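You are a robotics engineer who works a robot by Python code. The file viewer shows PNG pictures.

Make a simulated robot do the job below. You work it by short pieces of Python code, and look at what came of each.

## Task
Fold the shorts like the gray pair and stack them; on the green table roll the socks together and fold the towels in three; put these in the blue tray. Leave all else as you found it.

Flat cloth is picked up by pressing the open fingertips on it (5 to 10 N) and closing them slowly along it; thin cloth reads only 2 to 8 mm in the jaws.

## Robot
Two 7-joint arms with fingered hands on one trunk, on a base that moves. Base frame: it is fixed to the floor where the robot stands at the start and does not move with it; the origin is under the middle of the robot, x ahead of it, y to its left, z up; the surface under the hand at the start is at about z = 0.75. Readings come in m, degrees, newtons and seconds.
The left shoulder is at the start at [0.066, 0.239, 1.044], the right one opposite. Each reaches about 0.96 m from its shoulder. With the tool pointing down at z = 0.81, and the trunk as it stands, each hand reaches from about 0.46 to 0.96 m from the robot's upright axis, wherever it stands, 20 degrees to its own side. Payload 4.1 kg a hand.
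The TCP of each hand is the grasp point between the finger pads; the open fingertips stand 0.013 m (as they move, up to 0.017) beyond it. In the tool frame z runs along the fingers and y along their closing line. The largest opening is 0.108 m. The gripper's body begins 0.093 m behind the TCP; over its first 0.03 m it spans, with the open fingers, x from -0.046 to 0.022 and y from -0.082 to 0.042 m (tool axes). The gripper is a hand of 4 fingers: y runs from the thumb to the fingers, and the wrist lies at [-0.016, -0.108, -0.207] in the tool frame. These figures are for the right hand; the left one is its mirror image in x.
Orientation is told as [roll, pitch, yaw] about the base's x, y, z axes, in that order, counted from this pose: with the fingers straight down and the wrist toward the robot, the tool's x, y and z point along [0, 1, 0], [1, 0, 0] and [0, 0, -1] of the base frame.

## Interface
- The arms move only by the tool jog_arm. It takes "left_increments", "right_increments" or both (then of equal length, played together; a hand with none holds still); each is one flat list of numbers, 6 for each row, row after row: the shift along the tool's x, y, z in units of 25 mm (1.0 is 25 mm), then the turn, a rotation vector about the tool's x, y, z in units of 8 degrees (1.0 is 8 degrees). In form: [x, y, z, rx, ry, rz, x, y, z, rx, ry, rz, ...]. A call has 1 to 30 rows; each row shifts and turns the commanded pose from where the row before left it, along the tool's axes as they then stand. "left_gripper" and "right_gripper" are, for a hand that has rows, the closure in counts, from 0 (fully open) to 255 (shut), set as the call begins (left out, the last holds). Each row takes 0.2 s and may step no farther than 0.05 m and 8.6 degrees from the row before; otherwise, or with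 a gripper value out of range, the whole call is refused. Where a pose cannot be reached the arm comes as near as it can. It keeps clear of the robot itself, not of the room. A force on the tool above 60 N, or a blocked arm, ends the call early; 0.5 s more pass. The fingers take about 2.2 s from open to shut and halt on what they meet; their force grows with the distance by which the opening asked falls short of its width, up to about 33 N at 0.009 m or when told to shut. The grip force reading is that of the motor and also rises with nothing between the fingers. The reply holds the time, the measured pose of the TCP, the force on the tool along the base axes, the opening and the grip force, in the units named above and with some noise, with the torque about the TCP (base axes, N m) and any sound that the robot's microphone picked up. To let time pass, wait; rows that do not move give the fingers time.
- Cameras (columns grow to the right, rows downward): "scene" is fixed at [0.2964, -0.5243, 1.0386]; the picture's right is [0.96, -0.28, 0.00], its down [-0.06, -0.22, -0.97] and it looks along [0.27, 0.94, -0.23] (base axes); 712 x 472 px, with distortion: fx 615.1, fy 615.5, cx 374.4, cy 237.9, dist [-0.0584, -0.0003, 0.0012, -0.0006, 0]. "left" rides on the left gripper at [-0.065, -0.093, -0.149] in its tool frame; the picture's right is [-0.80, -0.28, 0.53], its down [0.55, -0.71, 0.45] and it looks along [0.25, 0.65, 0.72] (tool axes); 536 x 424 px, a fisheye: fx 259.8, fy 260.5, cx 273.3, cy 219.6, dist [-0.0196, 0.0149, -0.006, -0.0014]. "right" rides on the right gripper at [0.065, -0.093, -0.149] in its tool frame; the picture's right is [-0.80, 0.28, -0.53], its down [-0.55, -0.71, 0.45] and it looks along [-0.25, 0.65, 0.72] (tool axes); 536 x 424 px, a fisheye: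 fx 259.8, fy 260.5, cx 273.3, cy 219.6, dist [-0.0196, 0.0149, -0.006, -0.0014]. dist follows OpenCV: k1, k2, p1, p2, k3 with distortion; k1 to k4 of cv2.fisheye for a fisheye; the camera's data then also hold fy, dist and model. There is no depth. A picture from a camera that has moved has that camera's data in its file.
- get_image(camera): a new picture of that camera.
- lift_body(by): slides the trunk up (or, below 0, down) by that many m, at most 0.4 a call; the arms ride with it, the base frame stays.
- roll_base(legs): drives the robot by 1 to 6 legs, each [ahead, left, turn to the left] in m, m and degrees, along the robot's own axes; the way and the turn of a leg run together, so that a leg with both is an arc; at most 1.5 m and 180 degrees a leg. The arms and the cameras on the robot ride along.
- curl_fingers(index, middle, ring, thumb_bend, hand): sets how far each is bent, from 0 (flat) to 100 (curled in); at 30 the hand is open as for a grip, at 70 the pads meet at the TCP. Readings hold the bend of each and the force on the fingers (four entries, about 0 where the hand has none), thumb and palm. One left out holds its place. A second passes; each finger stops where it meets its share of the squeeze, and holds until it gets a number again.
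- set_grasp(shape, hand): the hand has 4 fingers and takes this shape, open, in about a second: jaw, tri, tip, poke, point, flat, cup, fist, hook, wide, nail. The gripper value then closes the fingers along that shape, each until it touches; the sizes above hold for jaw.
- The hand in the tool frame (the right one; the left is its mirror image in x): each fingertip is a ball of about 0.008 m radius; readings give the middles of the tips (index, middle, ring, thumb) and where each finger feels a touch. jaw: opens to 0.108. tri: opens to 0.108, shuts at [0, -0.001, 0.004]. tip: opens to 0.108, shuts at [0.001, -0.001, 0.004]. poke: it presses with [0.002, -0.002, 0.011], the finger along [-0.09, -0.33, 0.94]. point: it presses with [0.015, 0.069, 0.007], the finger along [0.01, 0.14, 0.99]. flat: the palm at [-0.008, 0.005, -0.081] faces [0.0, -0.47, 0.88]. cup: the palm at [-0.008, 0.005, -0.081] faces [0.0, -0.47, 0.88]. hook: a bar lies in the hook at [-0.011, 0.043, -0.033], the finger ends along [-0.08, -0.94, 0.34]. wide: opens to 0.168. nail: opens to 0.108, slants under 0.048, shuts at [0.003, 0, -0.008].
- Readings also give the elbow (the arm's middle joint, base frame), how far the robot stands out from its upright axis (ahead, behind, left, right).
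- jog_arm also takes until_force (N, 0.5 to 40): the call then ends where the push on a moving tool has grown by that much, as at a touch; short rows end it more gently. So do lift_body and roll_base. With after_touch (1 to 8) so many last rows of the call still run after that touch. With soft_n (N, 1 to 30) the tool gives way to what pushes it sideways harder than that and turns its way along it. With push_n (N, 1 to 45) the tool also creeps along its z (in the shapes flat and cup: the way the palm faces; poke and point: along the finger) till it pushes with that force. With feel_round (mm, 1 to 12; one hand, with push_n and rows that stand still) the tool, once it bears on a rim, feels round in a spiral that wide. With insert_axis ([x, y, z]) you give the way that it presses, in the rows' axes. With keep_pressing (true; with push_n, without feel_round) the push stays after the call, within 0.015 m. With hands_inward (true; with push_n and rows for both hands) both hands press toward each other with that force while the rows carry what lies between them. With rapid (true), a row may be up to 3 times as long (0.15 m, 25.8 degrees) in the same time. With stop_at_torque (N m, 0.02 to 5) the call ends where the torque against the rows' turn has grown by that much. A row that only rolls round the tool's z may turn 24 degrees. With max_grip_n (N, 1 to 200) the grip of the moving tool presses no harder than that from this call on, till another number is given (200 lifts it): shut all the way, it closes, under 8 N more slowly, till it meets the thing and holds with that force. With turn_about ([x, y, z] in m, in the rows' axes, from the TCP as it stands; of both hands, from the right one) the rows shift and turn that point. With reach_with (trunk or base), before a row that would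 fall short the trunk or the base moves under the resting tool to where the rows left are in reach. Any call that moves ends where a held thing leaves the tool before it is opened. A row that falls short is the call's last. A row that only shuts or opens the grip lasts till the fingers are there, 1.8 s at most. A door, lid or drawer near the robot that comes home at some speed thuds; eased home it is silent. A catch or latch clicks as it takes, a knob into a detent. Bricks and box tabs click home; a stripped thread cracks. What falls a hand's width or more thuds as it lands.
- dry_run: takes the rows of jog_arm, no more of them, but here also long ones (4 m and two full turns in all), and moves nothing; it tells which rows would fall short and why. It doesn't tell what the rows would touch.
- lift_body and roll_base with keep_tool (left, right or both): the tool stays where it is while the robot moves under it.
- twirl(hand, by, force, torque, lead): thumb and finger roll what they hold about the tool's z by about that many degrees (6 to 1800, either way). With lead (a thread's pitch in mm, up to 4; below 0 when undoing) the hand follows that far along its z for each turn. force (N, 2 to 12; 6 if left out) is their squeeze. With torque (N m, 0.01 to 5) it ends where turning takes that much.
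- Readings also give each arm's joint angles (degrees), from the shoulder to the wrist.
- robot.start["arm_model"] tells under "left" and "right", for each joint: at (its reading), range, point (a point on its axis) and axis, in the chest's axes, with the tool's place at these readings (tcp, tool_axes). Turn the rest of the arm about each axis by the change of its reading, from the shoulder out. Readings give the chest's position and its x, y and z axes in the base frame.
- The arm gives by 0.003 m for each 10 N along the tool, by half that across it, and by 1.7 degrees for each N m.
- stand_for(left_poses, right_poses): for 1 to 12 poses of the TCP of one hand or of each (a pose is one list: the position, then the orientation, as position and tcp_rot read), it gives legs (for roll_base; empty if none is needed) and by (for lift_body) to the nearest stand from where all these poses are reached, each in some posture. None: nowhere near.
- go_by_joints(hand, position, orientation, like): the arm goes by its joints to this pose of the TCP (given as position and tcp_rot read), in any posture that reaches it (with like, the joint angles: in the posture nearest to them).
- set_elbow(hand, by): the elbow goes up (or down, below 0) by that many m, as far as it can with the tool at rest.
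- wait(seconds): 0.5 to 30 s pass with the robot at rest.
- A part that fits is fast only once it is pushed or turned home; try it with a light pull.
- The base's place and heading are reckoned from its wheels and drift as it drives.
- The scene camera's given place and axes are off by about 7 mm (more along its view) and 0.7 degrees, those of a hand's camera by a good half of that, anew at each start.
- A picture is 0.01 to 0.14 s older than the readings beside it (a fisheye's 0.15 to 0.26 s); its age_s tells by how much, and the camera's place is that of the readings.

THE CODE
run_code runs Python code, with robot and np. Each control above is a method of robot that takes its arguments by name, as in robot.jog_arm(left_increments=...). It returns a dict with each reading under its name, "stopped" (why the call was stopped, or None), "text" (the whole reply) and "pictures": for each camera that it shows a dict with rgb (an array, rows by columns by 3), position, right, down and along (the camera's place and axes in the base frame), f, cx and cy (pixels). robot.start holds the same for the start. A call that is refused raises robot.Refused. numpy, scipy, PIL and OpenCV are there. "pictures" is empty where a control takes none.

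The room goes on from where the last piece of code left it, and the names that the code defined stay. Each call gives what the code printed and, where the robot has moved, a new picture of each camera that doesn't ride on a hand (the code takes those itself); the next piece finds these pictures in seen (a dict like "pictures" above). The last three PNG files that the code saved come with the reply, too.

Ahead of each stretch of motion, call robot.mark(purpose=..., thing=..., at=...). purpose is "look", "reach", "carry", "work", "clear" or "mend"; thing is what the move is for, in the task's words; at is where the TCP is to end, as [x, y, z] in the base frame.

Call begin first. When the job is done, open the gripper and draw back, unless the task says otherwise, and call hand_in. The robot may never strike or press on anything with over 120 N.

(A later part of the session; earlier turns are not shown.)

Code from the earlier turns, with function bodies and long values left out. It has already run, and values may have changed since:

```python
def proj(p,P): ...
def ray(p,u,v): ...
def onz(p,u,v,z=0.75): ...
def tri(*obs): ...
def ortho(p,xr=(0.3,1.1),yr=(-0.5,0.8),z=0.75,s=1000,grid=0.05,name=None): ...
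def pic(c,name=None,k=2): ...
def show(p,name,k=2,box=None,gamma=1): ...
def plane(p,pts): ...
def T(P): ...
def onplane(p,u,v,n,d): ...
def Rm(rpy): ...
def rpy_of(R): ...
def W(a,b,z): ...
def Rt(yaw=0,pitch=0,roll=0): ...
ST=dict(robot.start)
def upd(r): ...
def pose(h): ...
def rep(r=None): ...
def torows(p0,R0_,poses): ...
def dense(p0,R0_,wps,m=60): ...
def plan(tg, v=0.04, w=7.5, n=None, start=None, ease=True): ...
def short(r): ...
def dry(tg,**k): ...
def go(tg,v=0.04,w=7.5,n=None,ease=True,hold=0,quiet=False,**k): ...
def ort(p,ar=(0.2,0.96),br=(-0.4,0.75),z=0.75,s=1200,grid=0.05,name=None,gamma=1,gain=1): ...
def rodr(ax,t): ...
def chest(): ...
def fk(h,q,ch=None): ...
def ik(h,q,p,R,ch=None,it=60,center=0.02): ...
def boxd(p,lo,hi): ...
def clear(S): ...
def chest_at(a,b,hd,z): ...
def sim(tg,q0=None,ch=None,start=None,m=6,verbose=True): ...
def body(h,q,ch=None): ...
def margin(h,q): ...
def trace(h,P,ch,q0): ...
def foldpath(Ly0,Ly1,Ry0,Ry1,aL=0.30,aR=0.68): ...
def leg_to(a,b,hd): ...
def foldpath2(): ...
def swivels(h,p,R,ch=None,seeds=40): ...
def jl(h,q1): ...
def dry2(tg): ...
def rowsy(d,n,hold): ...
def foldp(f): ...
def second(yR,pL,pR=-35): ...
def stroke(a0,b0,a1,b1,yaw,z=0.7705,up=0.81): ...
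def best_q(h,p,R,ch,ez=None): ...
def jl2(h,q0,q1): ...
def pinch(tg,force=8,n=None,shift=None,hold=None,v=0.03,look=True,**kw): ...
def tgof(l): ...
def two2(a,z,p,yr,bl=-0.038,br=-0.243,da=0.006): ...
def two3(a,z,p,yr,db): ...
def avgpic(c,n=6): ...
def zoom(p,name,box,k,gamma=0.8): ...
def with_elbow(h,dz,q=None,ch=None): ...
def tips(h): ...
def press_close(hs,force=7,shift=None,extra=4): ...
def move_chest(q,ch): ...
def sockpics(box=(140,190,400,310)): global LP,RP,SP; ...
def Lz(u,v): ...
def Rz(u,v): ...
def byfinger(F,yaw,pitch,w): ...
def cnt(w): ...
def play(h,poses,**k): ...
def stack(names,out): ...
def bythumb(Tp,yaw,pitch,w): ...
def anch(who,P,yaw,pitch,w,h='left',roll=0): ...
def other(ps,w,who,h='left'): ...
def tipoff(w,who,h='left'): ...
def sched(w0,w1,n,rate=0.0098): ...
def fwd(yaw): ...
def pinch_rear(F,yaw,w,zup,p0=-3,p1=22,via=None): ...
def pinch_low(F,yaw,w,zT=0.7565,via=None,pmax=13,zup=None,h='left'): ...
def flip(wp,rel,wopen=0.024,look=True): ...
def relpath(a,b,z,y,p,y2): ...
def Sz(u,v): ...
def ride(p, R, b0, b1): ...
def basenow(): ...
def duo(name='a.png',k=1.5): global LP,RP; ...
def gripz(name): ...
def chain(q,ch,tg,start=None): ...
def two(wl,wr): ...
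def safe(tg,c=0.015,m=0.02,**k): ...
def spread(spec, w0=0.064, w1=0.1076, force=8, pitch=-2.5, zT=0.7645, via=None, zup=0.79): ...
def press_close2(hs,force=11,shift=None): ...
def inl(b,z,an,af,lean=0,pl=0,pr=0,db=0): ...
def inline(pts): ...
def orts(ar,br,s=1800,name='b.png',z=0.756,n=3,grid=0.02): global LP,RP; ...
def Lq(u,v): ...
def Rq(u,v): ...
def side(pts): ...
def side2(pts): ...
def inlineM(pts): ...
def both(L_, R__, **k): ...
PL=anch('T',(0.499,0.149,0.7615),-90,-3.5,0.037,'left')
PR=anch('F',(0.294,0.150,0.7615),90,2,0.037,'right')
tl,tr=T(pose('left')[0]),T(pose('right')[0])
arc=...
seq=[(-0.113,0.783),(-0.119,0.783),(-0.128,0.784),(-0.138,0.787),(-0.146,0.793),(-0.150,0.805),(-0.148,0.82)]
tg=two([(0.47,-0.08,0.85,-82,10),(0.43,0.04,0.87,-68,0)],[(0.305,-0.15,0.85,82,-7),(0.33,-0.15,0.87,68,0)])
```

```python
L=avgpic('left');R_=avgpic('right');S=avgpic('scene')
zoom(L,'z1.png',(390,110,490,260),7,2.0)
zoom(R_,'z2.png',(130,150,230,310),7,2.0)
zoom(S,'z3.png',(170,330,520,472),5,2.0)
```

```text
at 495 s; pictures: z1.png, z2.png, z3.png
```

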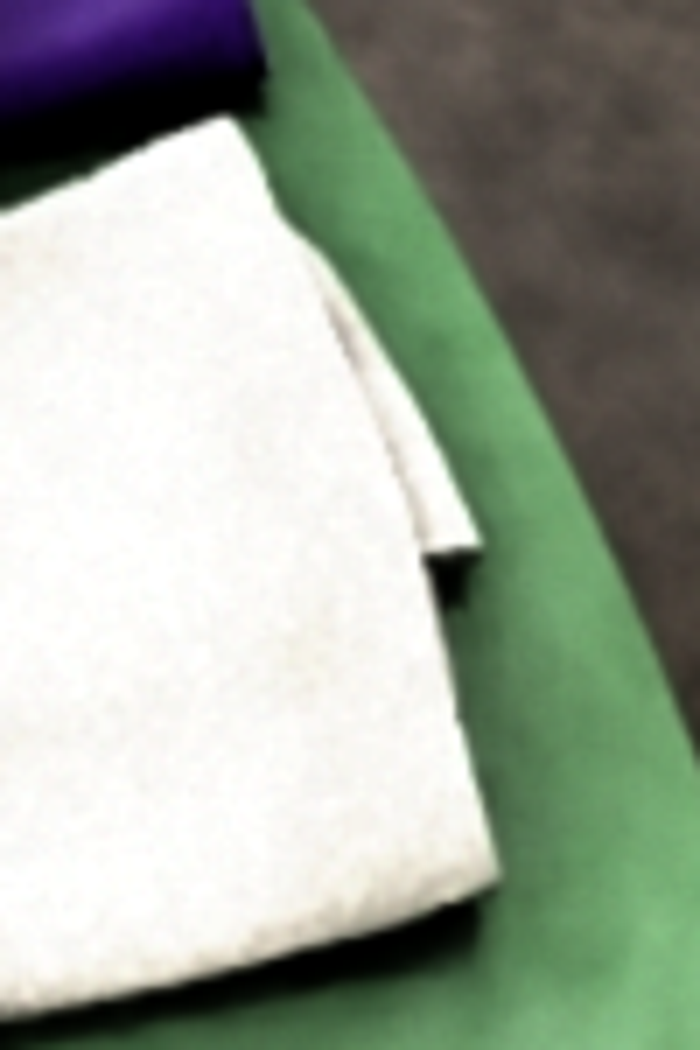

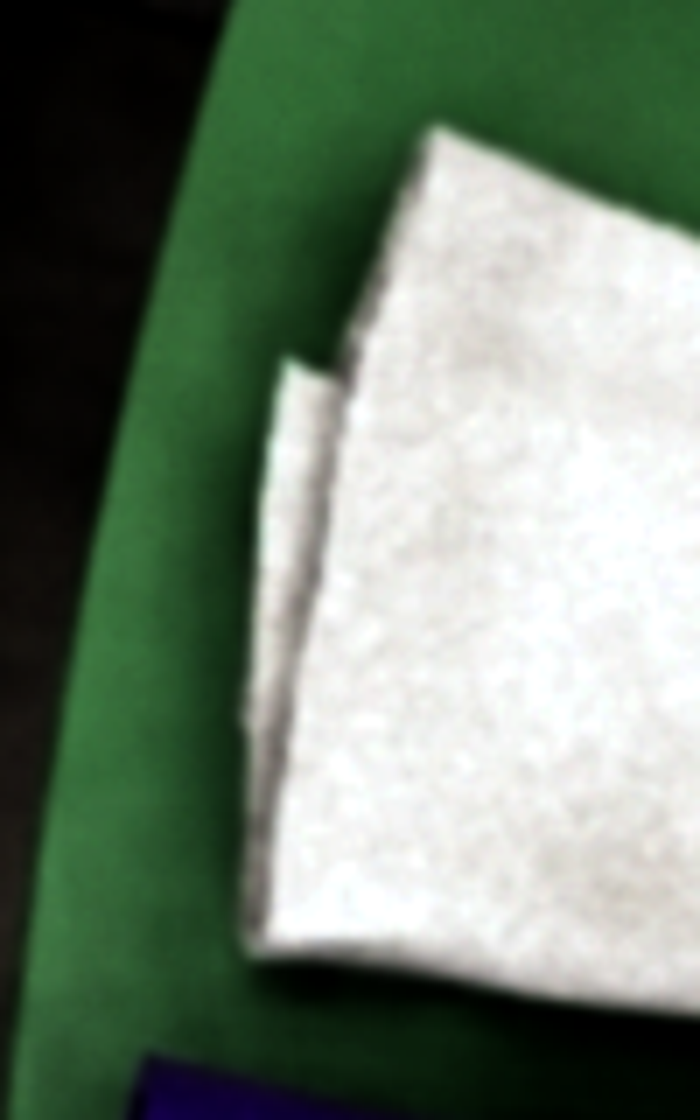

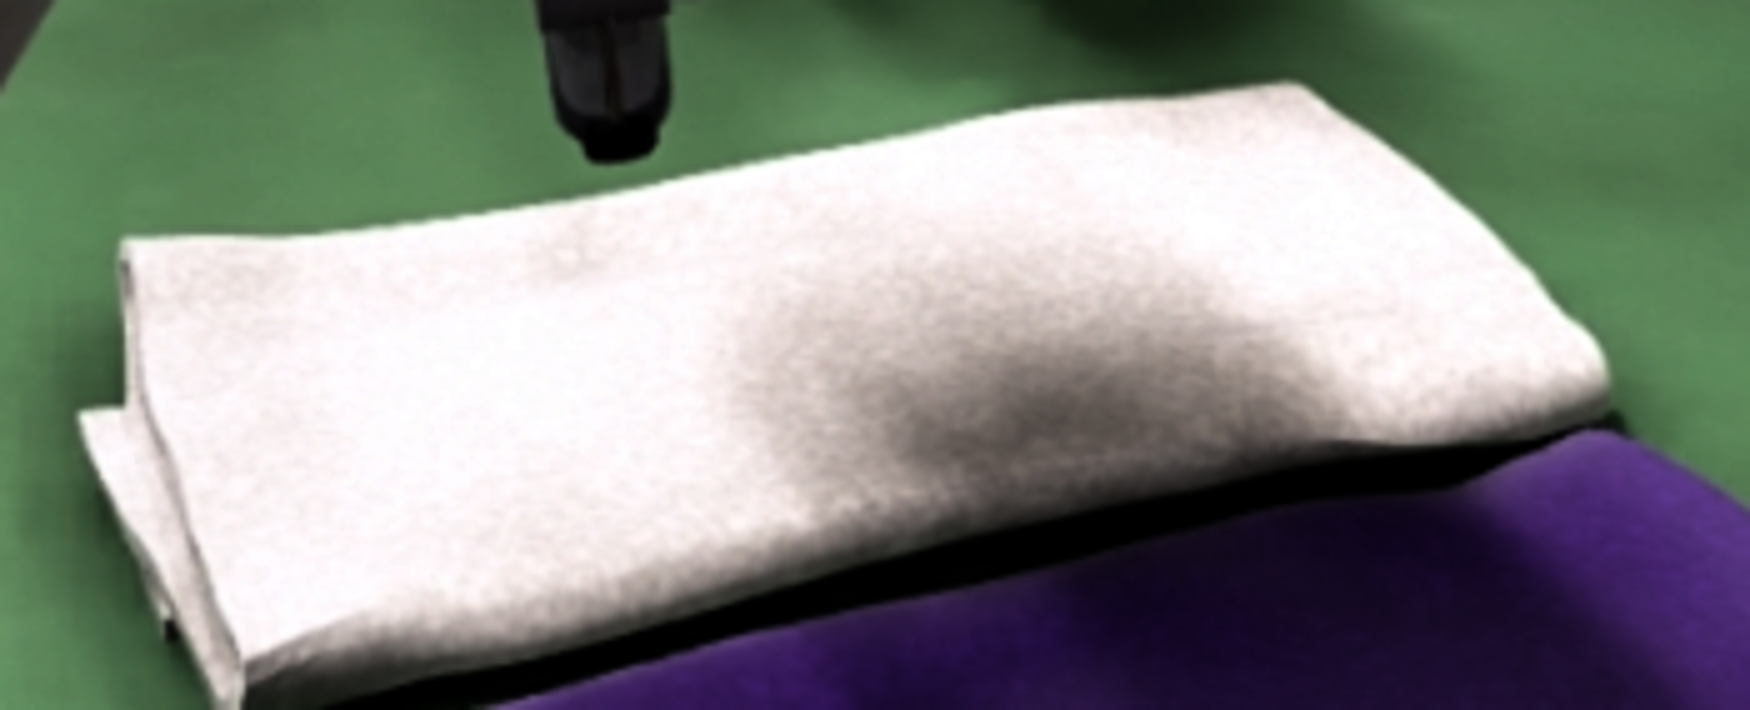

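```python
l=lambda x,y:(L,390+x/7,110+y/7); r=lambda x,y:(R_,130+x/7,150+y/7); s=lambda x,y:(S,170+x/5,330+y/5)
for nm,obs in [('hinge near',[l(497,880),r(437,128),s(122,242)]),('inner corner',[l(482,545),r(287,357),s(80,412)]),('fold near',[l(230,118),r(262,945),s(243,668)]),('fold far',[(L,393/1.5,268/1.5),s(1600,350)]),('hinge far',[(L,378/1.5,411/1.5),s(1290,85)]),('B corner',[r(243,715),s(165,620)])]:
    X,e=tri(*obs);print(nm,np.round(T(X),4),e)
```

```text
hinge near [0.2817 0.0052 0.77  ] [array([-0.2,  0.2]), array([1.3, 0.8]), array([-2.3,  0.1])]
inner corner [ 0.265  -0.049   0.7658] [array([0.2, 0.7]), array([1.4, 1.9]), array([-2.7, -1. ])]
fold near [ 0.2748 -0.1466  0.7706] [array([0.9, 1. ]), array([2. , 2.7]), array([-2.5, -1.7])]
fold far [ 0.52   -0.1533  0.7712] [array([1.3, 0.3]), array([ 1.5, -1.5])]
hinge far [ 0.5369 -0.0079  0.7606] [array([-1.1, -0.2]), array([-1.,  1.])]
B corner [ 0.2695 -0.1044  0.7535] [array([1.6, 0.4]), array([-2.3,  0.6])]
at 495 s; pictures: none, as the robot has not moved
```

```python
PL=anch('F',(0.497,-0.147,0.766),-90,0.5,0.040,'left');PR=anch('T',(0.300,-0.143,0.766),90,-2.2,0.040,'right');print(T(PL[0]),T(PR[0]))
tg={'left':[(W(0.48,-0.07,0.835),Rt(-85,0)),(PL[0]+[0,0,0.03],PL[1]),PL],'right':[(W(0.31,-0.125,0.835),Rt(85,-1)),(PR[0]+[0,0,0.03],PR[1]),PR]}
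if safe(tg):
    robot.mark(purpose='mend',thing='white towel',at=PR[0].tolist())
    go(tg,v=0.025,quiet=True,left_gripper=cnt(0.040),right_gripper=cnt(0.040))
    duo('d0.png')
    press_close2(['left','right'],8,shift={'left':-0.004,'right':0.004})
    tl,tr=T(pose('left')[0]),T(pose('right')[0]);print(tl,tr)
    tg=two([(0.497,tl[1],0.785,-90,0),(0.497,tl[1]+0.01,0.812,-90,0)],[(0.30,tr[1],0.785,90,-1),(0.30,tr[1]+0.01,0.812,90,0)])
    go(tg,v=0.015)
    duo('d1.png');gripz('g1.png')
```

```text
[ 0.497      -0.11914575  0.77004323] [ 0.29802602 -0.11480519  0.77008535]
err {'left': np.float64(0.0), 'right': np.float64(0.0)} clear {'left': (np.float64(0.065), 'wrist-shelf', 1.5), 'right': (np.float64(0.07), 'palm-table', 3.0)} mutual (np.float64(0.085), 'palm/palm', 0.5)
pressed {'left': ([0.7642, 0.7644, 0.7679, 0.7667], [1.2, -1.6, 5.9]), 'right': ([0.7668, 0.7677, 0.7712, 0.7666], [-0.3, -2.8, 7.1])} None
closed {'left': ([[0.4872, -0.1173, 0.7643], [0.5056, -0.119, 0.7641], [0.5236, -0.1164, 0.7684], [0.4982, -0.0926, 0.766]], [-0.4, -0.6, 8.0], 0.0059), 'right': ([[0.289, -0.1051, 0.7662], [0.3079, -0.1001, 0.7663], [0.3265, -0.1086, 0.7702], [0.2971, -0.1214, 0.7673]], [2.0, -2.4, 9.4], 0.0008)}
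[ 0.49682454 -0.11612672  0.7689    ] [ 0.29809265 -0.11159494  0.7713    ]
t 502.1 stopped None
  left T [ 0.4973 -0.1046  0.8076] rpy [ -0.4   0.  -90.2] F [-1.5, -1.1, 0.2] w 0.0 ff 33.3 elb [0.29 0.27 1.03] q [75.3, 26.8, -65.5, 77.0, 95.5, -58.9, -29.3]
  right T [ 0.3002 -0.1011  0.8102] rpy [ 0.2 -0.1 90. ] F [0.8, -1.2, -1.9] w 0.0 ff 32.2 elb [ 0.14 -0.5   0.96] q [49.6, 50.7, -49.3, 127.7, 83.8, -67.9, -15.5]
  base [-0.1861, -0.0362, 6.5] chest [-0.182, -0.0335, 1.0865]
at 503 s; pictures: scene, d0.png, d1.png, g1.png
```

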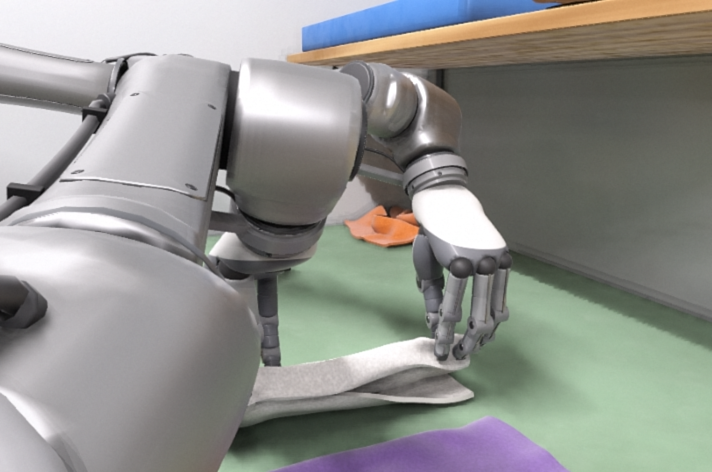

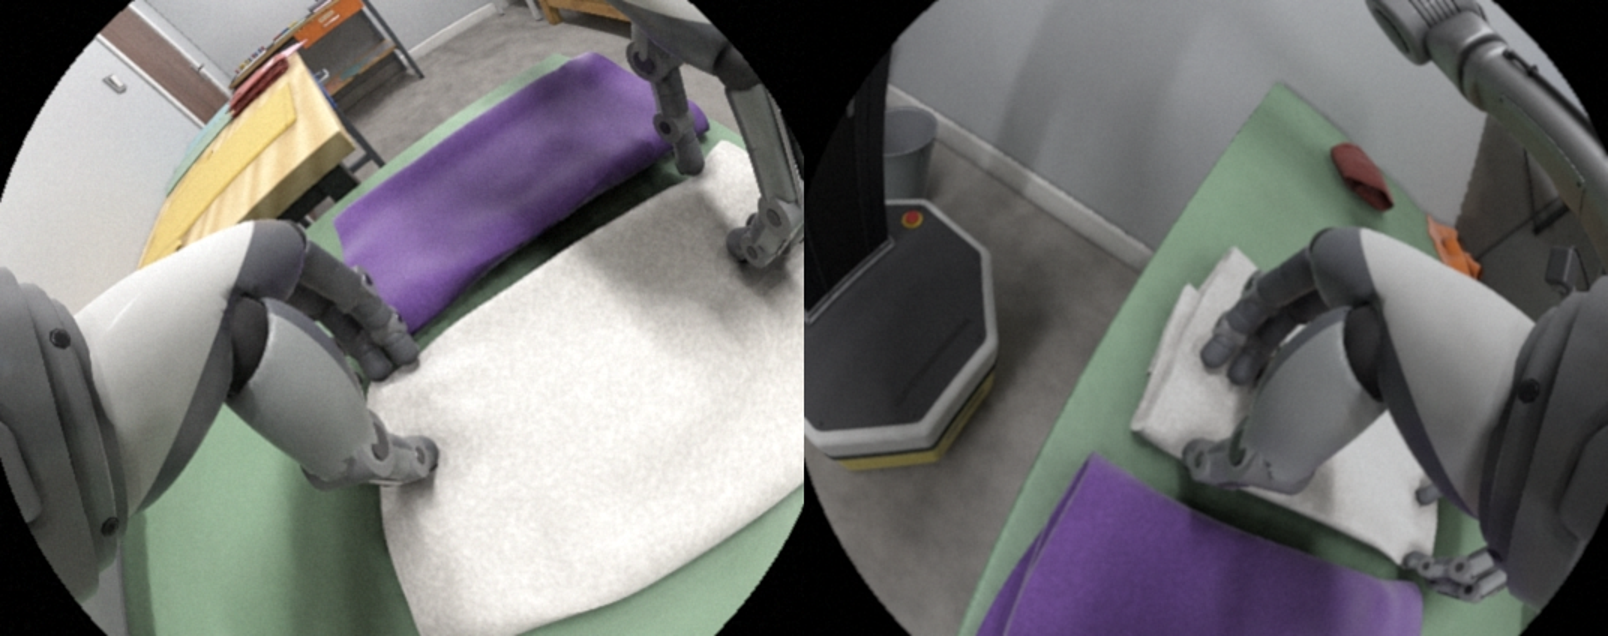

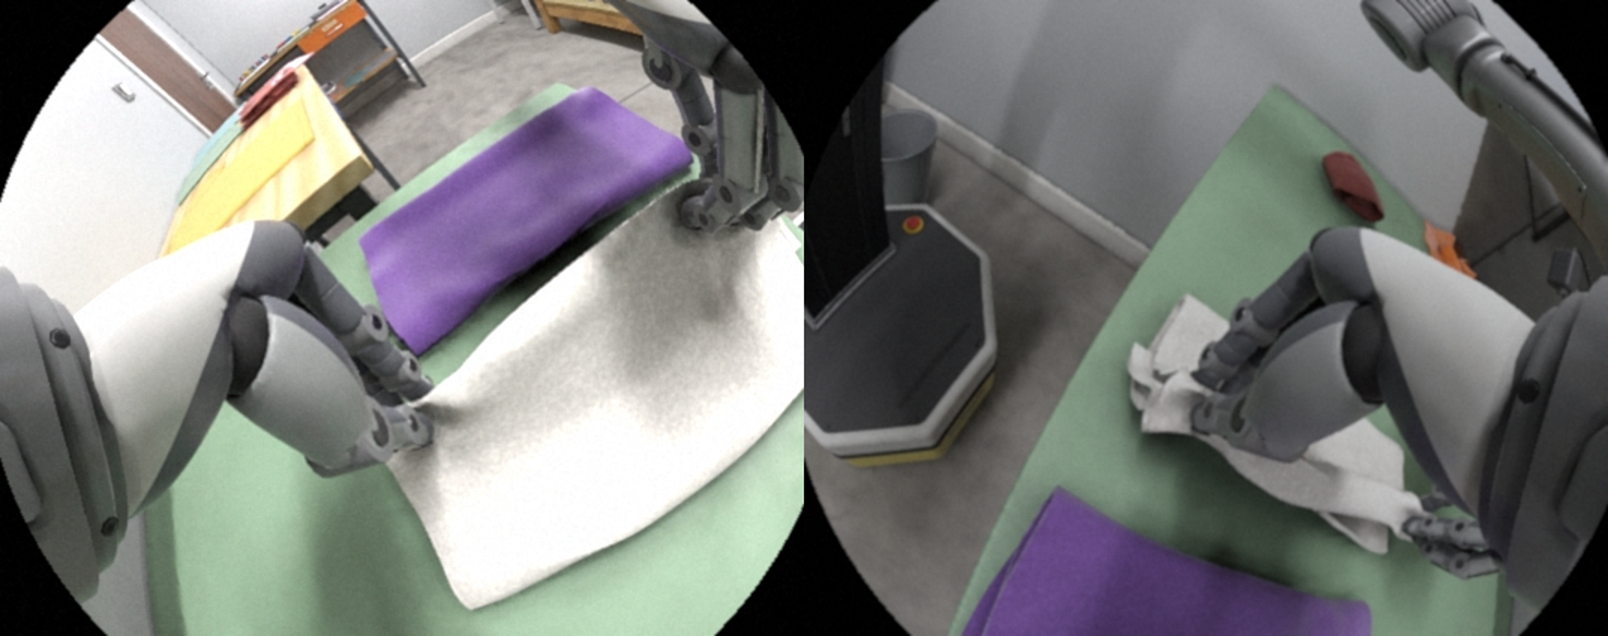

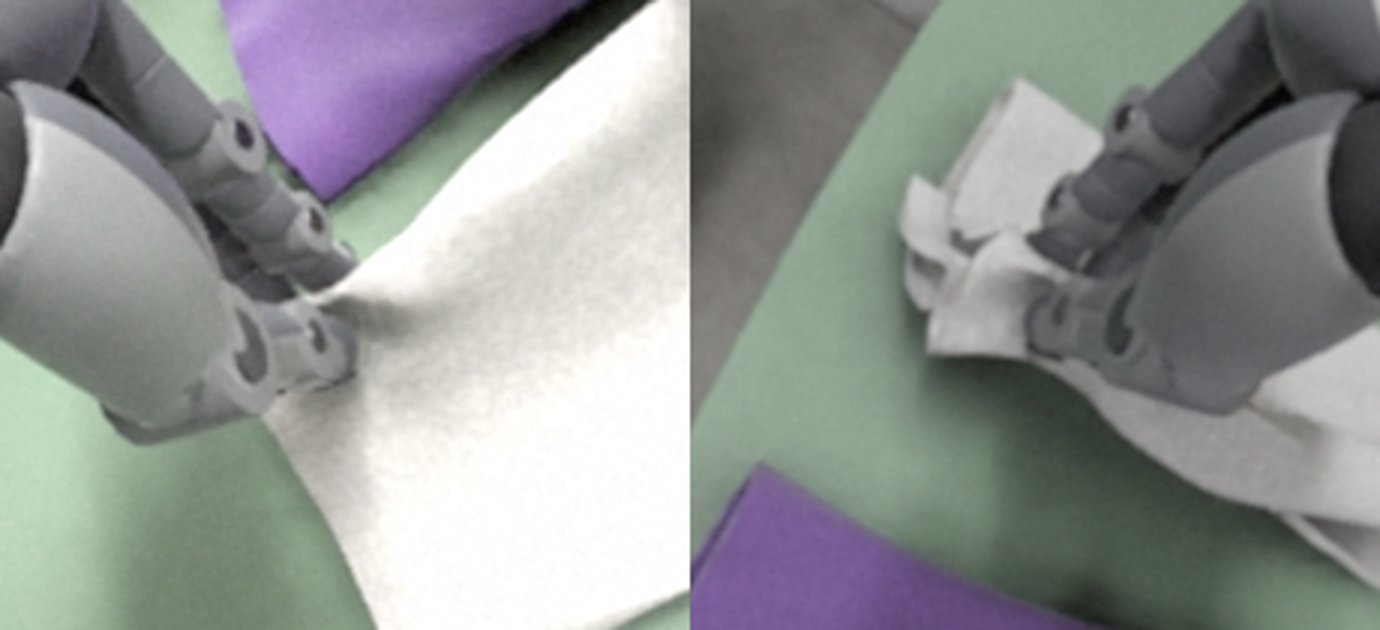

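```python
R_=avgpic('right');S=avgpic('scene')
zoom(R_,'z2.png',(200,185,310,320),8,2.0)
zoom(R_,'z1.png',(300,270,450,390),7,2.0)
zoom(S,'z3.png',(220,310,500,440),6,2.0)
```

```text
at 503 s; pictures: z2.png, z1.png, z3.png
```

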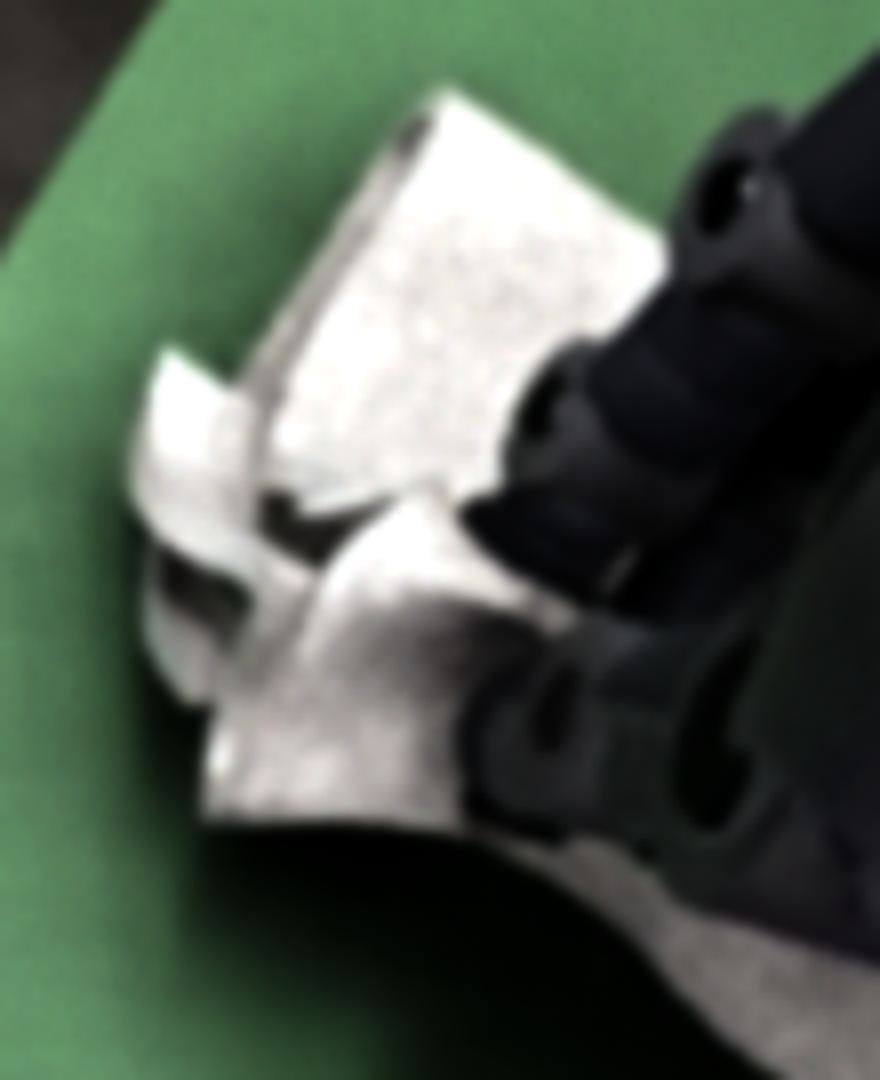

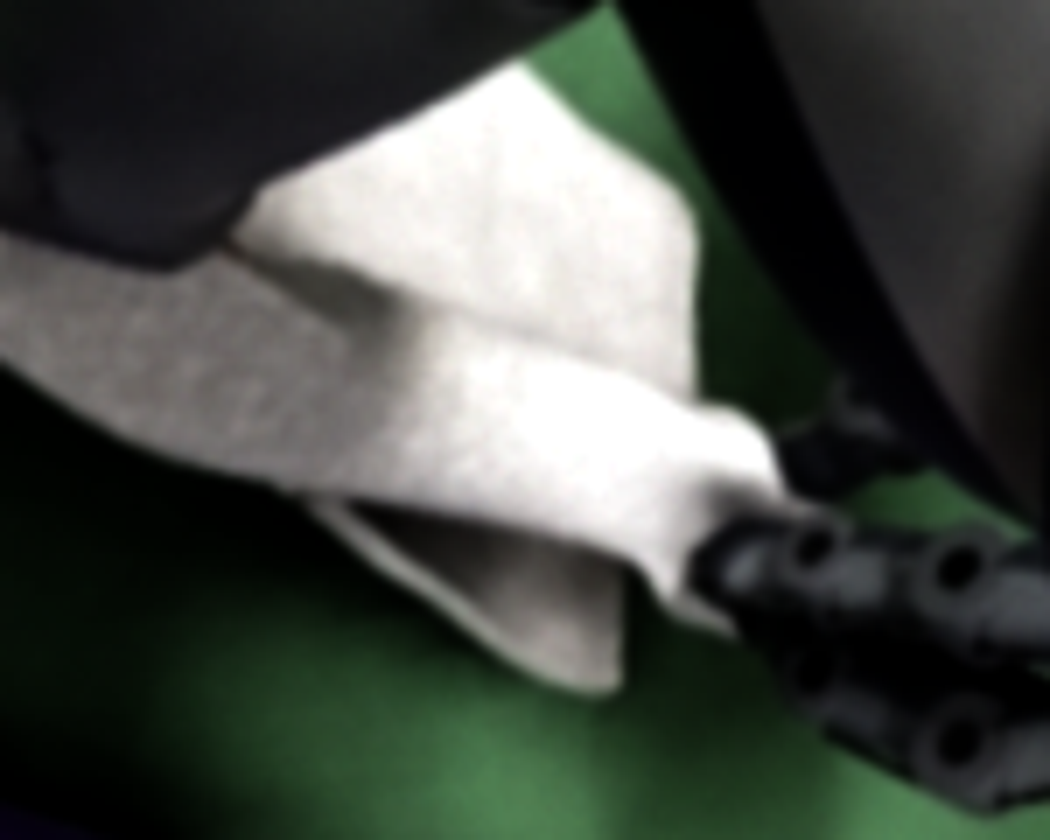

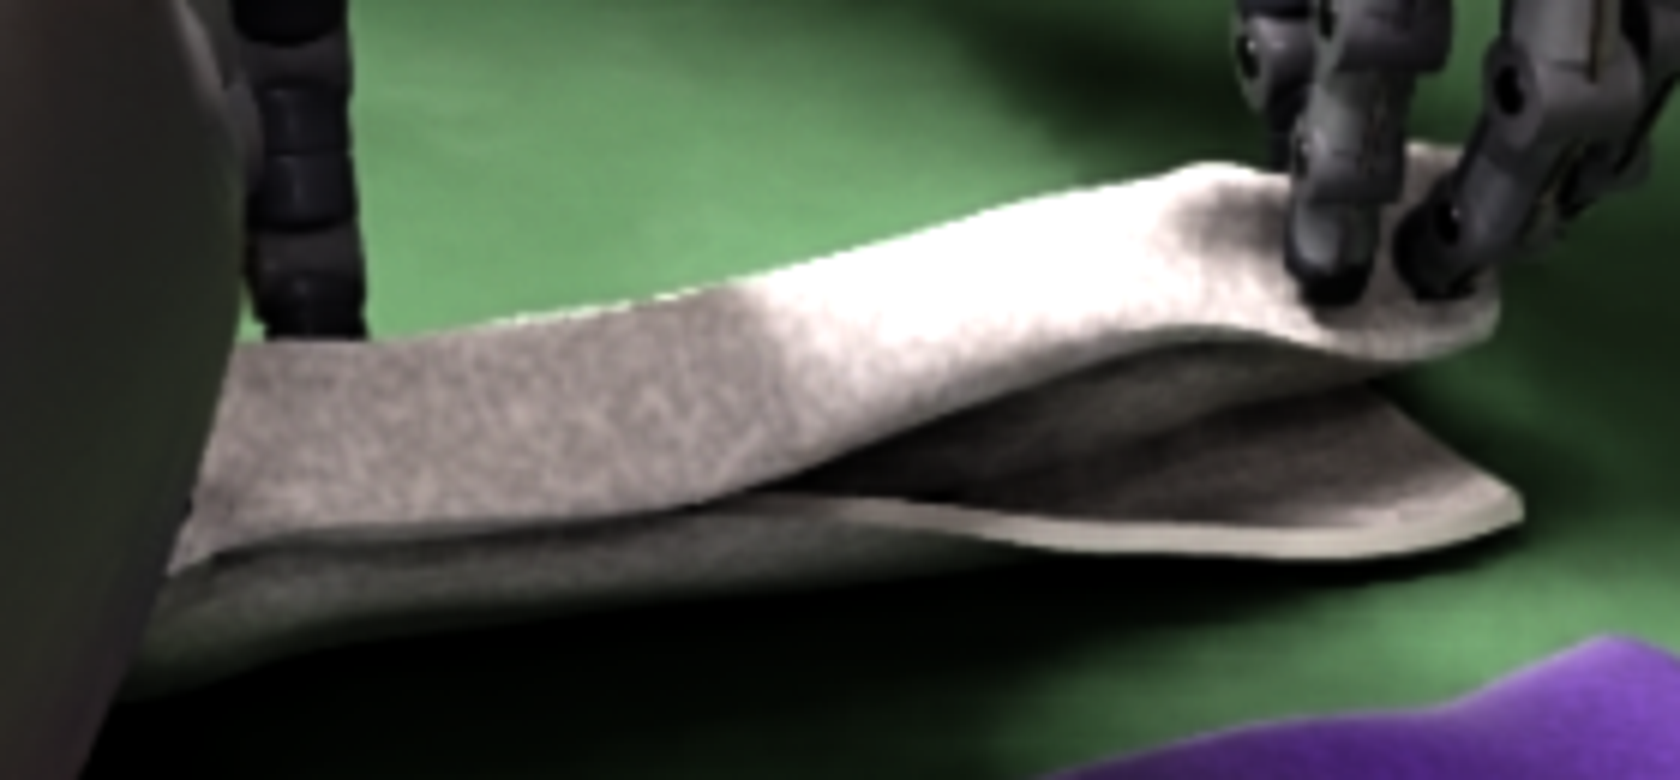

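```python
robot.mark(purpose='mend',thing='white towel',at=W(0.298,-0.115,0.80).tolist())
tg=two([(0.497,-0.103,0.795,-90,0),(0.497,-0.103,0.783,-90,0)],[(0.299,-0.102,0.79,90,-1),(0.298,-0.103,0.7735,90,-2)])
go(tg,v=0.013,quiet=True)
seq=[(-0.103,0.7735),(-0.103,0.7735),(-0.104,0.7735),(-0.105,0.7735),(-0.106,0.775),(-0.107,0.783),(-0.111,0.794),(-0.118,0.80)]
play('right',[(W(0.298,b,z),Rt(90,-2)) for b,z in seq],right_gripper=cnt(0.040));rep()
duo('d1.png');orts((0.22,0.58),(-0.22,0.06),2400,'o1.png',0.765)
R_=avgpic('right');zoom(R_,'z2.png',(170,160,330,340),6,2.0)
```

```text
t 505.9 stopped None
  left T [ 0.4967 -0.1034  0.7837] rpy [  0.   -0.1 -90.2] F [0.9, -1.0, 0.0] w 0.0 ff 33.0 elb [0.29 0.27 1.02] q [73.3, 26.2, -66.1, 76.5, 94.0, -57.3, -30.4]
  right T [ 0.2959 -0.1189  0.7947] rpy [ 0.6 -2.1 90.1] F [-1.3, -0.3, 0.0] w 0.0398 ff 0.0 elb [ 0.12 -0.51  0.95] q [46.0, 53.1, -48.3, 127.5, 85.5, -65.3, -19.9]
  base [-0.1861, -0.0362, 6.5] chest [-0.1821, -0.0337, 1.0865]
at 506 s; pictures: scene, d1.png, o1.png, z2.png
```

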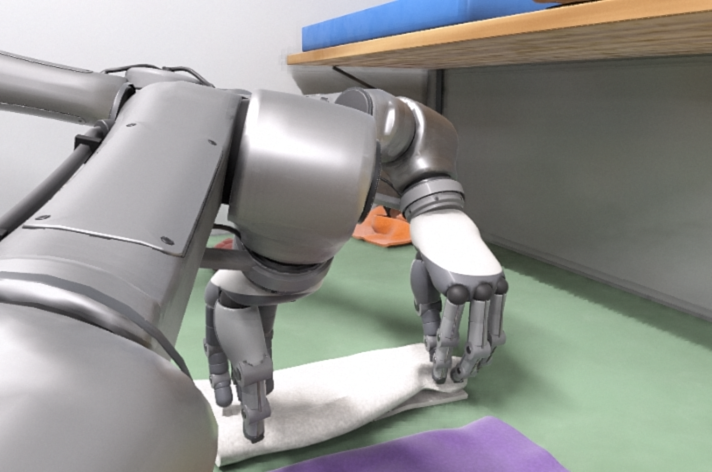

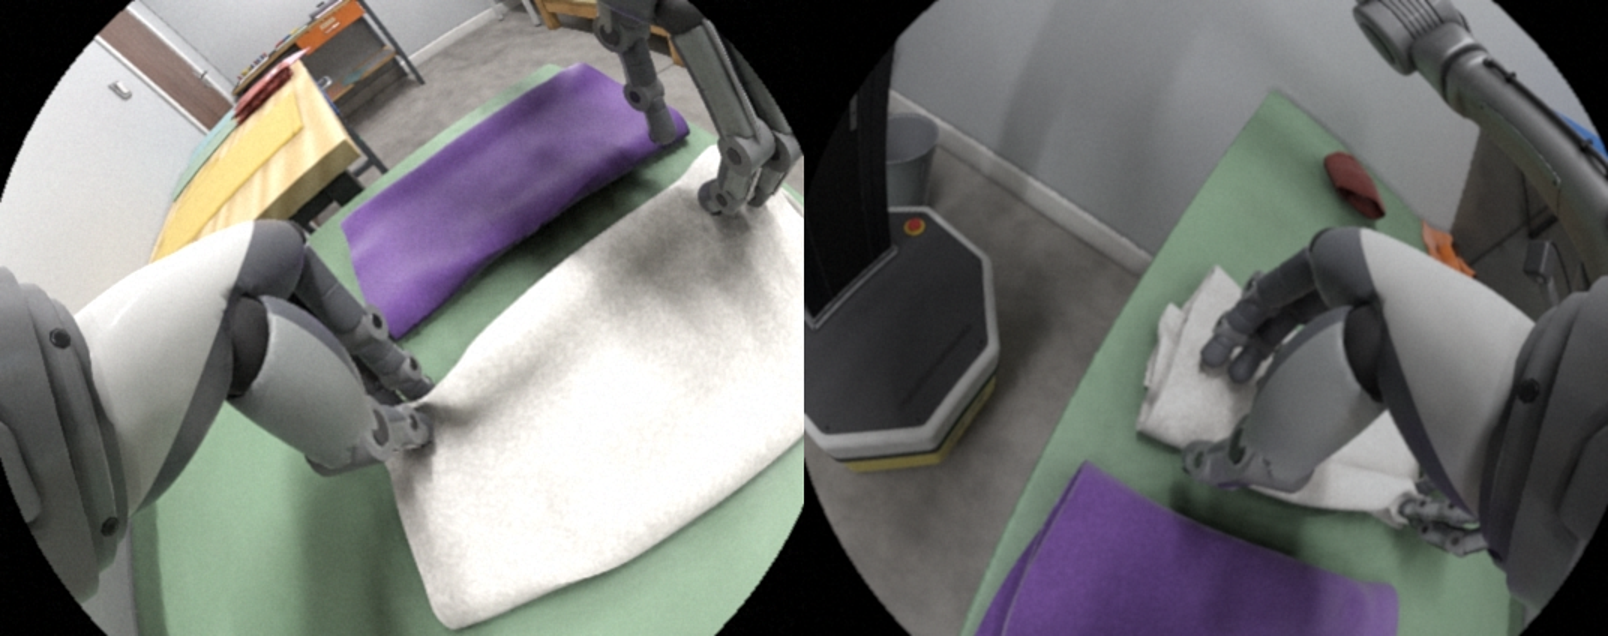

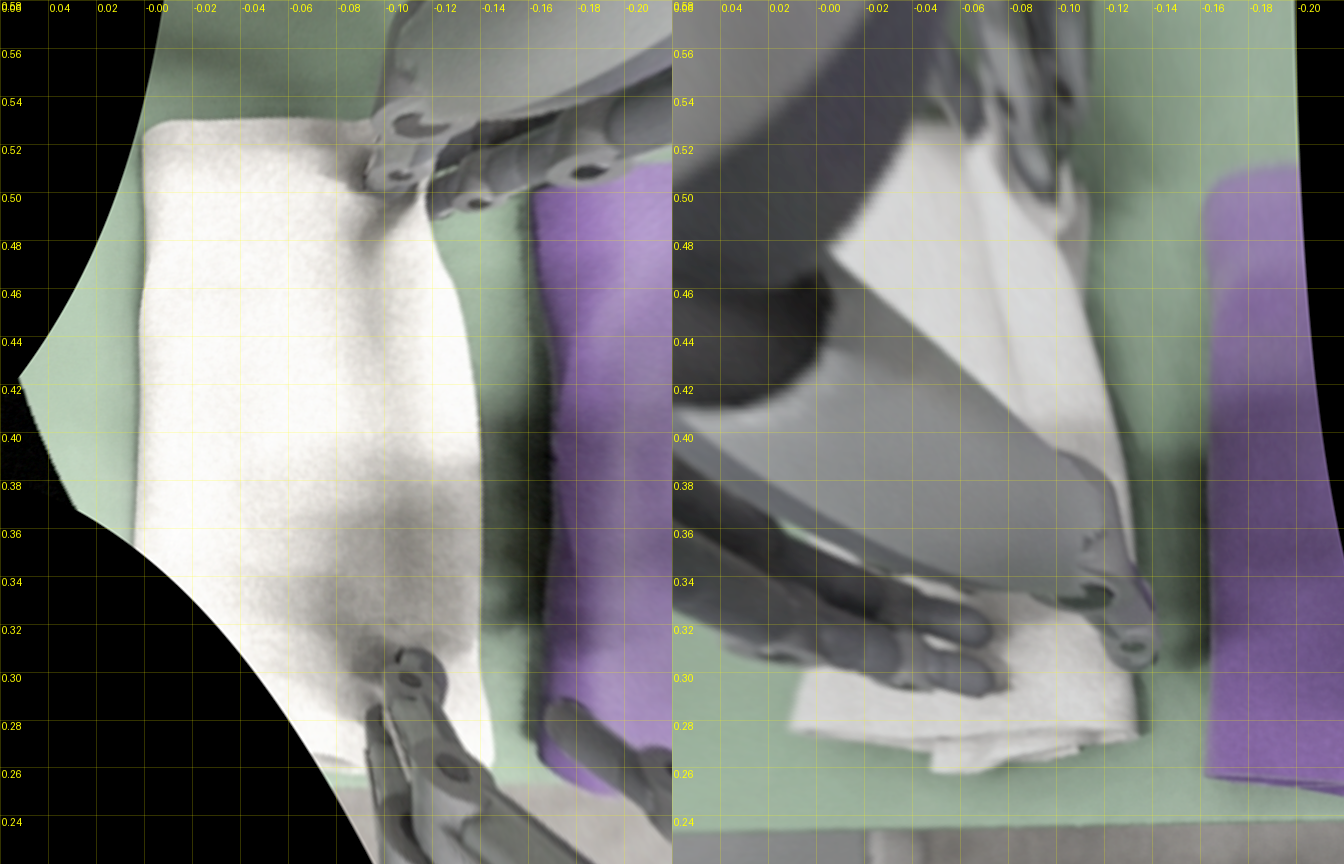

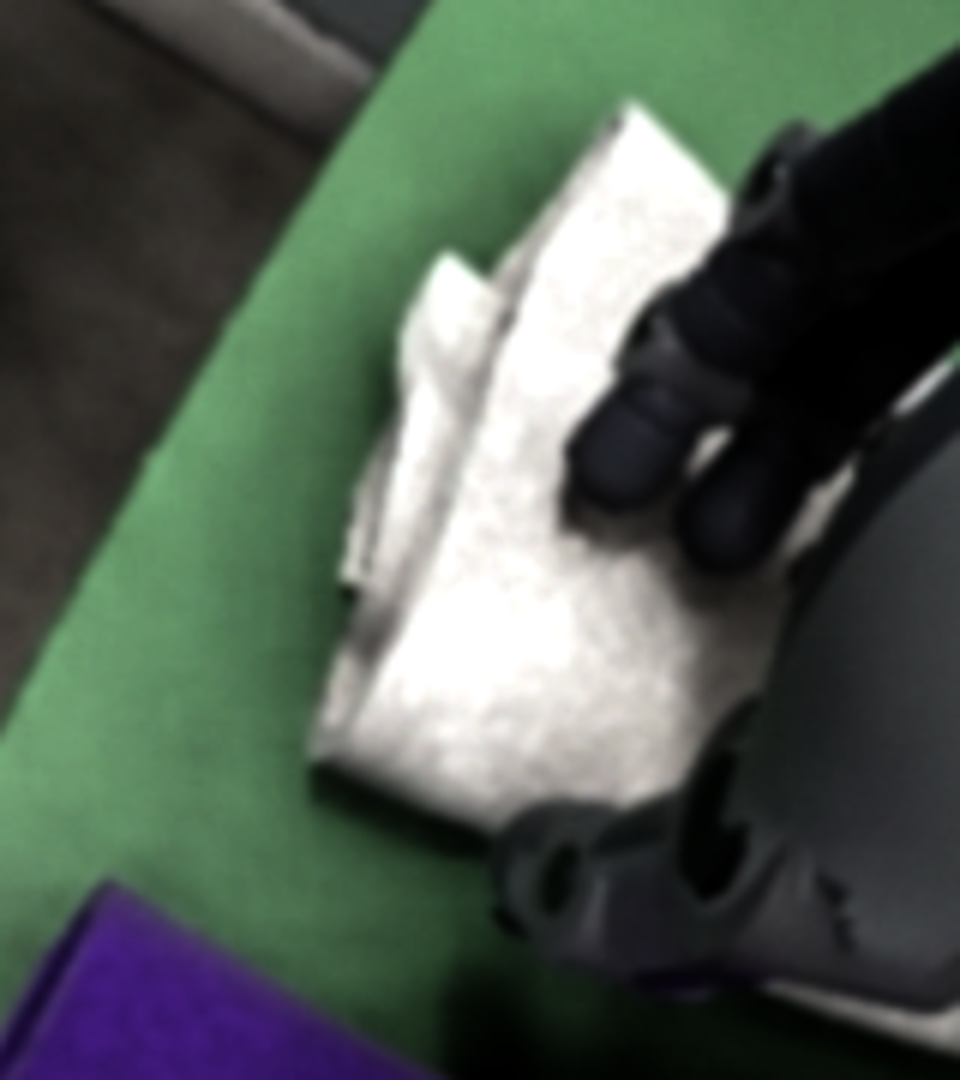

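```python
print(T(pose('left')[0]),T(pose('right')[0]),ST['right_gripper_width'])
PR=anch('T',(0.298,-0.148,0.7618),90,-5.5,0.040,'right');print(T(PR[0]))
robot.mark(purpose='mend',thing='white towel',at=PR[0].tolist())
go({'right':[(PR[0]+[0,0,0.015],PR[1]),PR]},v=0.013,quiet=True)
duo('d0.png')
press_close2(['right'],8,shift={'right':0.016})
tr=T(pose('right')[0]);print(tr)
tg=two([(0.497,-0.102,0.788,-90,0),(0.497,-0.09,0.815,-90,0)],[(0.299,tr[1],0.786,90,-4),(0.30,tr[1]+0.012,0.815,90,-1)])
go(tg,v=0.015)
duo('d1.png');R_=avgpic('right');zoom(R_,'z2.png',(170,160,330,340),6,2.0)
```

```text
[ 0.49665136 -0.10343578  0.7837    ] [ 0.29589042 -0.11893729  0.7947    ] 0.0398
[ 0.29602602 -0.12008711  0.76750158]
pressed {'right': ([0.7667, 0.7676, 0.7717, 0.7635], [-1.8, -3.1, 7.2])} None
closed {'right': ([[0.2885, -0.096, 0.7679], [0.3072, -0.0967, 0.7672], [0.3242, -0.1006, 0.7702], [0.2967, -0.1158, 0.767]], [-0.3, -3.0, 6.2], 0.0031)}
[ 0.2971868  -0.10405309  0.7706    ]
t 512.0 stopped None
  left T [ 0.4975 -0.0901  0.8145] rpy [ -0.1  -0.1 -89.7] F [0.3, -1.1, -0.7] w 0.0 ff 33.4 elb [0.29 0.28 1.04] q [75.2, 29.3, -65.7, 79.5, 95.8, -58.5, -28.5]
  right T [ 0.2998 -0.0916  0.8128] rpy [ 0.4 -0.8 90.1] F [-0.4, -2.5, 0.4] w 0.0 ff 33.3 elb [ 0.14 -0.49  0.96] q [50.0, 49.7, -49.5, 127.5, 83.7, -67.6, -14.8]
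  base [-0.1861, -0.0362, 6.5] chest [-0.182, -0.0334, 1.087]
at 512 s; pictures: scene, d0.png, d1.png, z2.png
```

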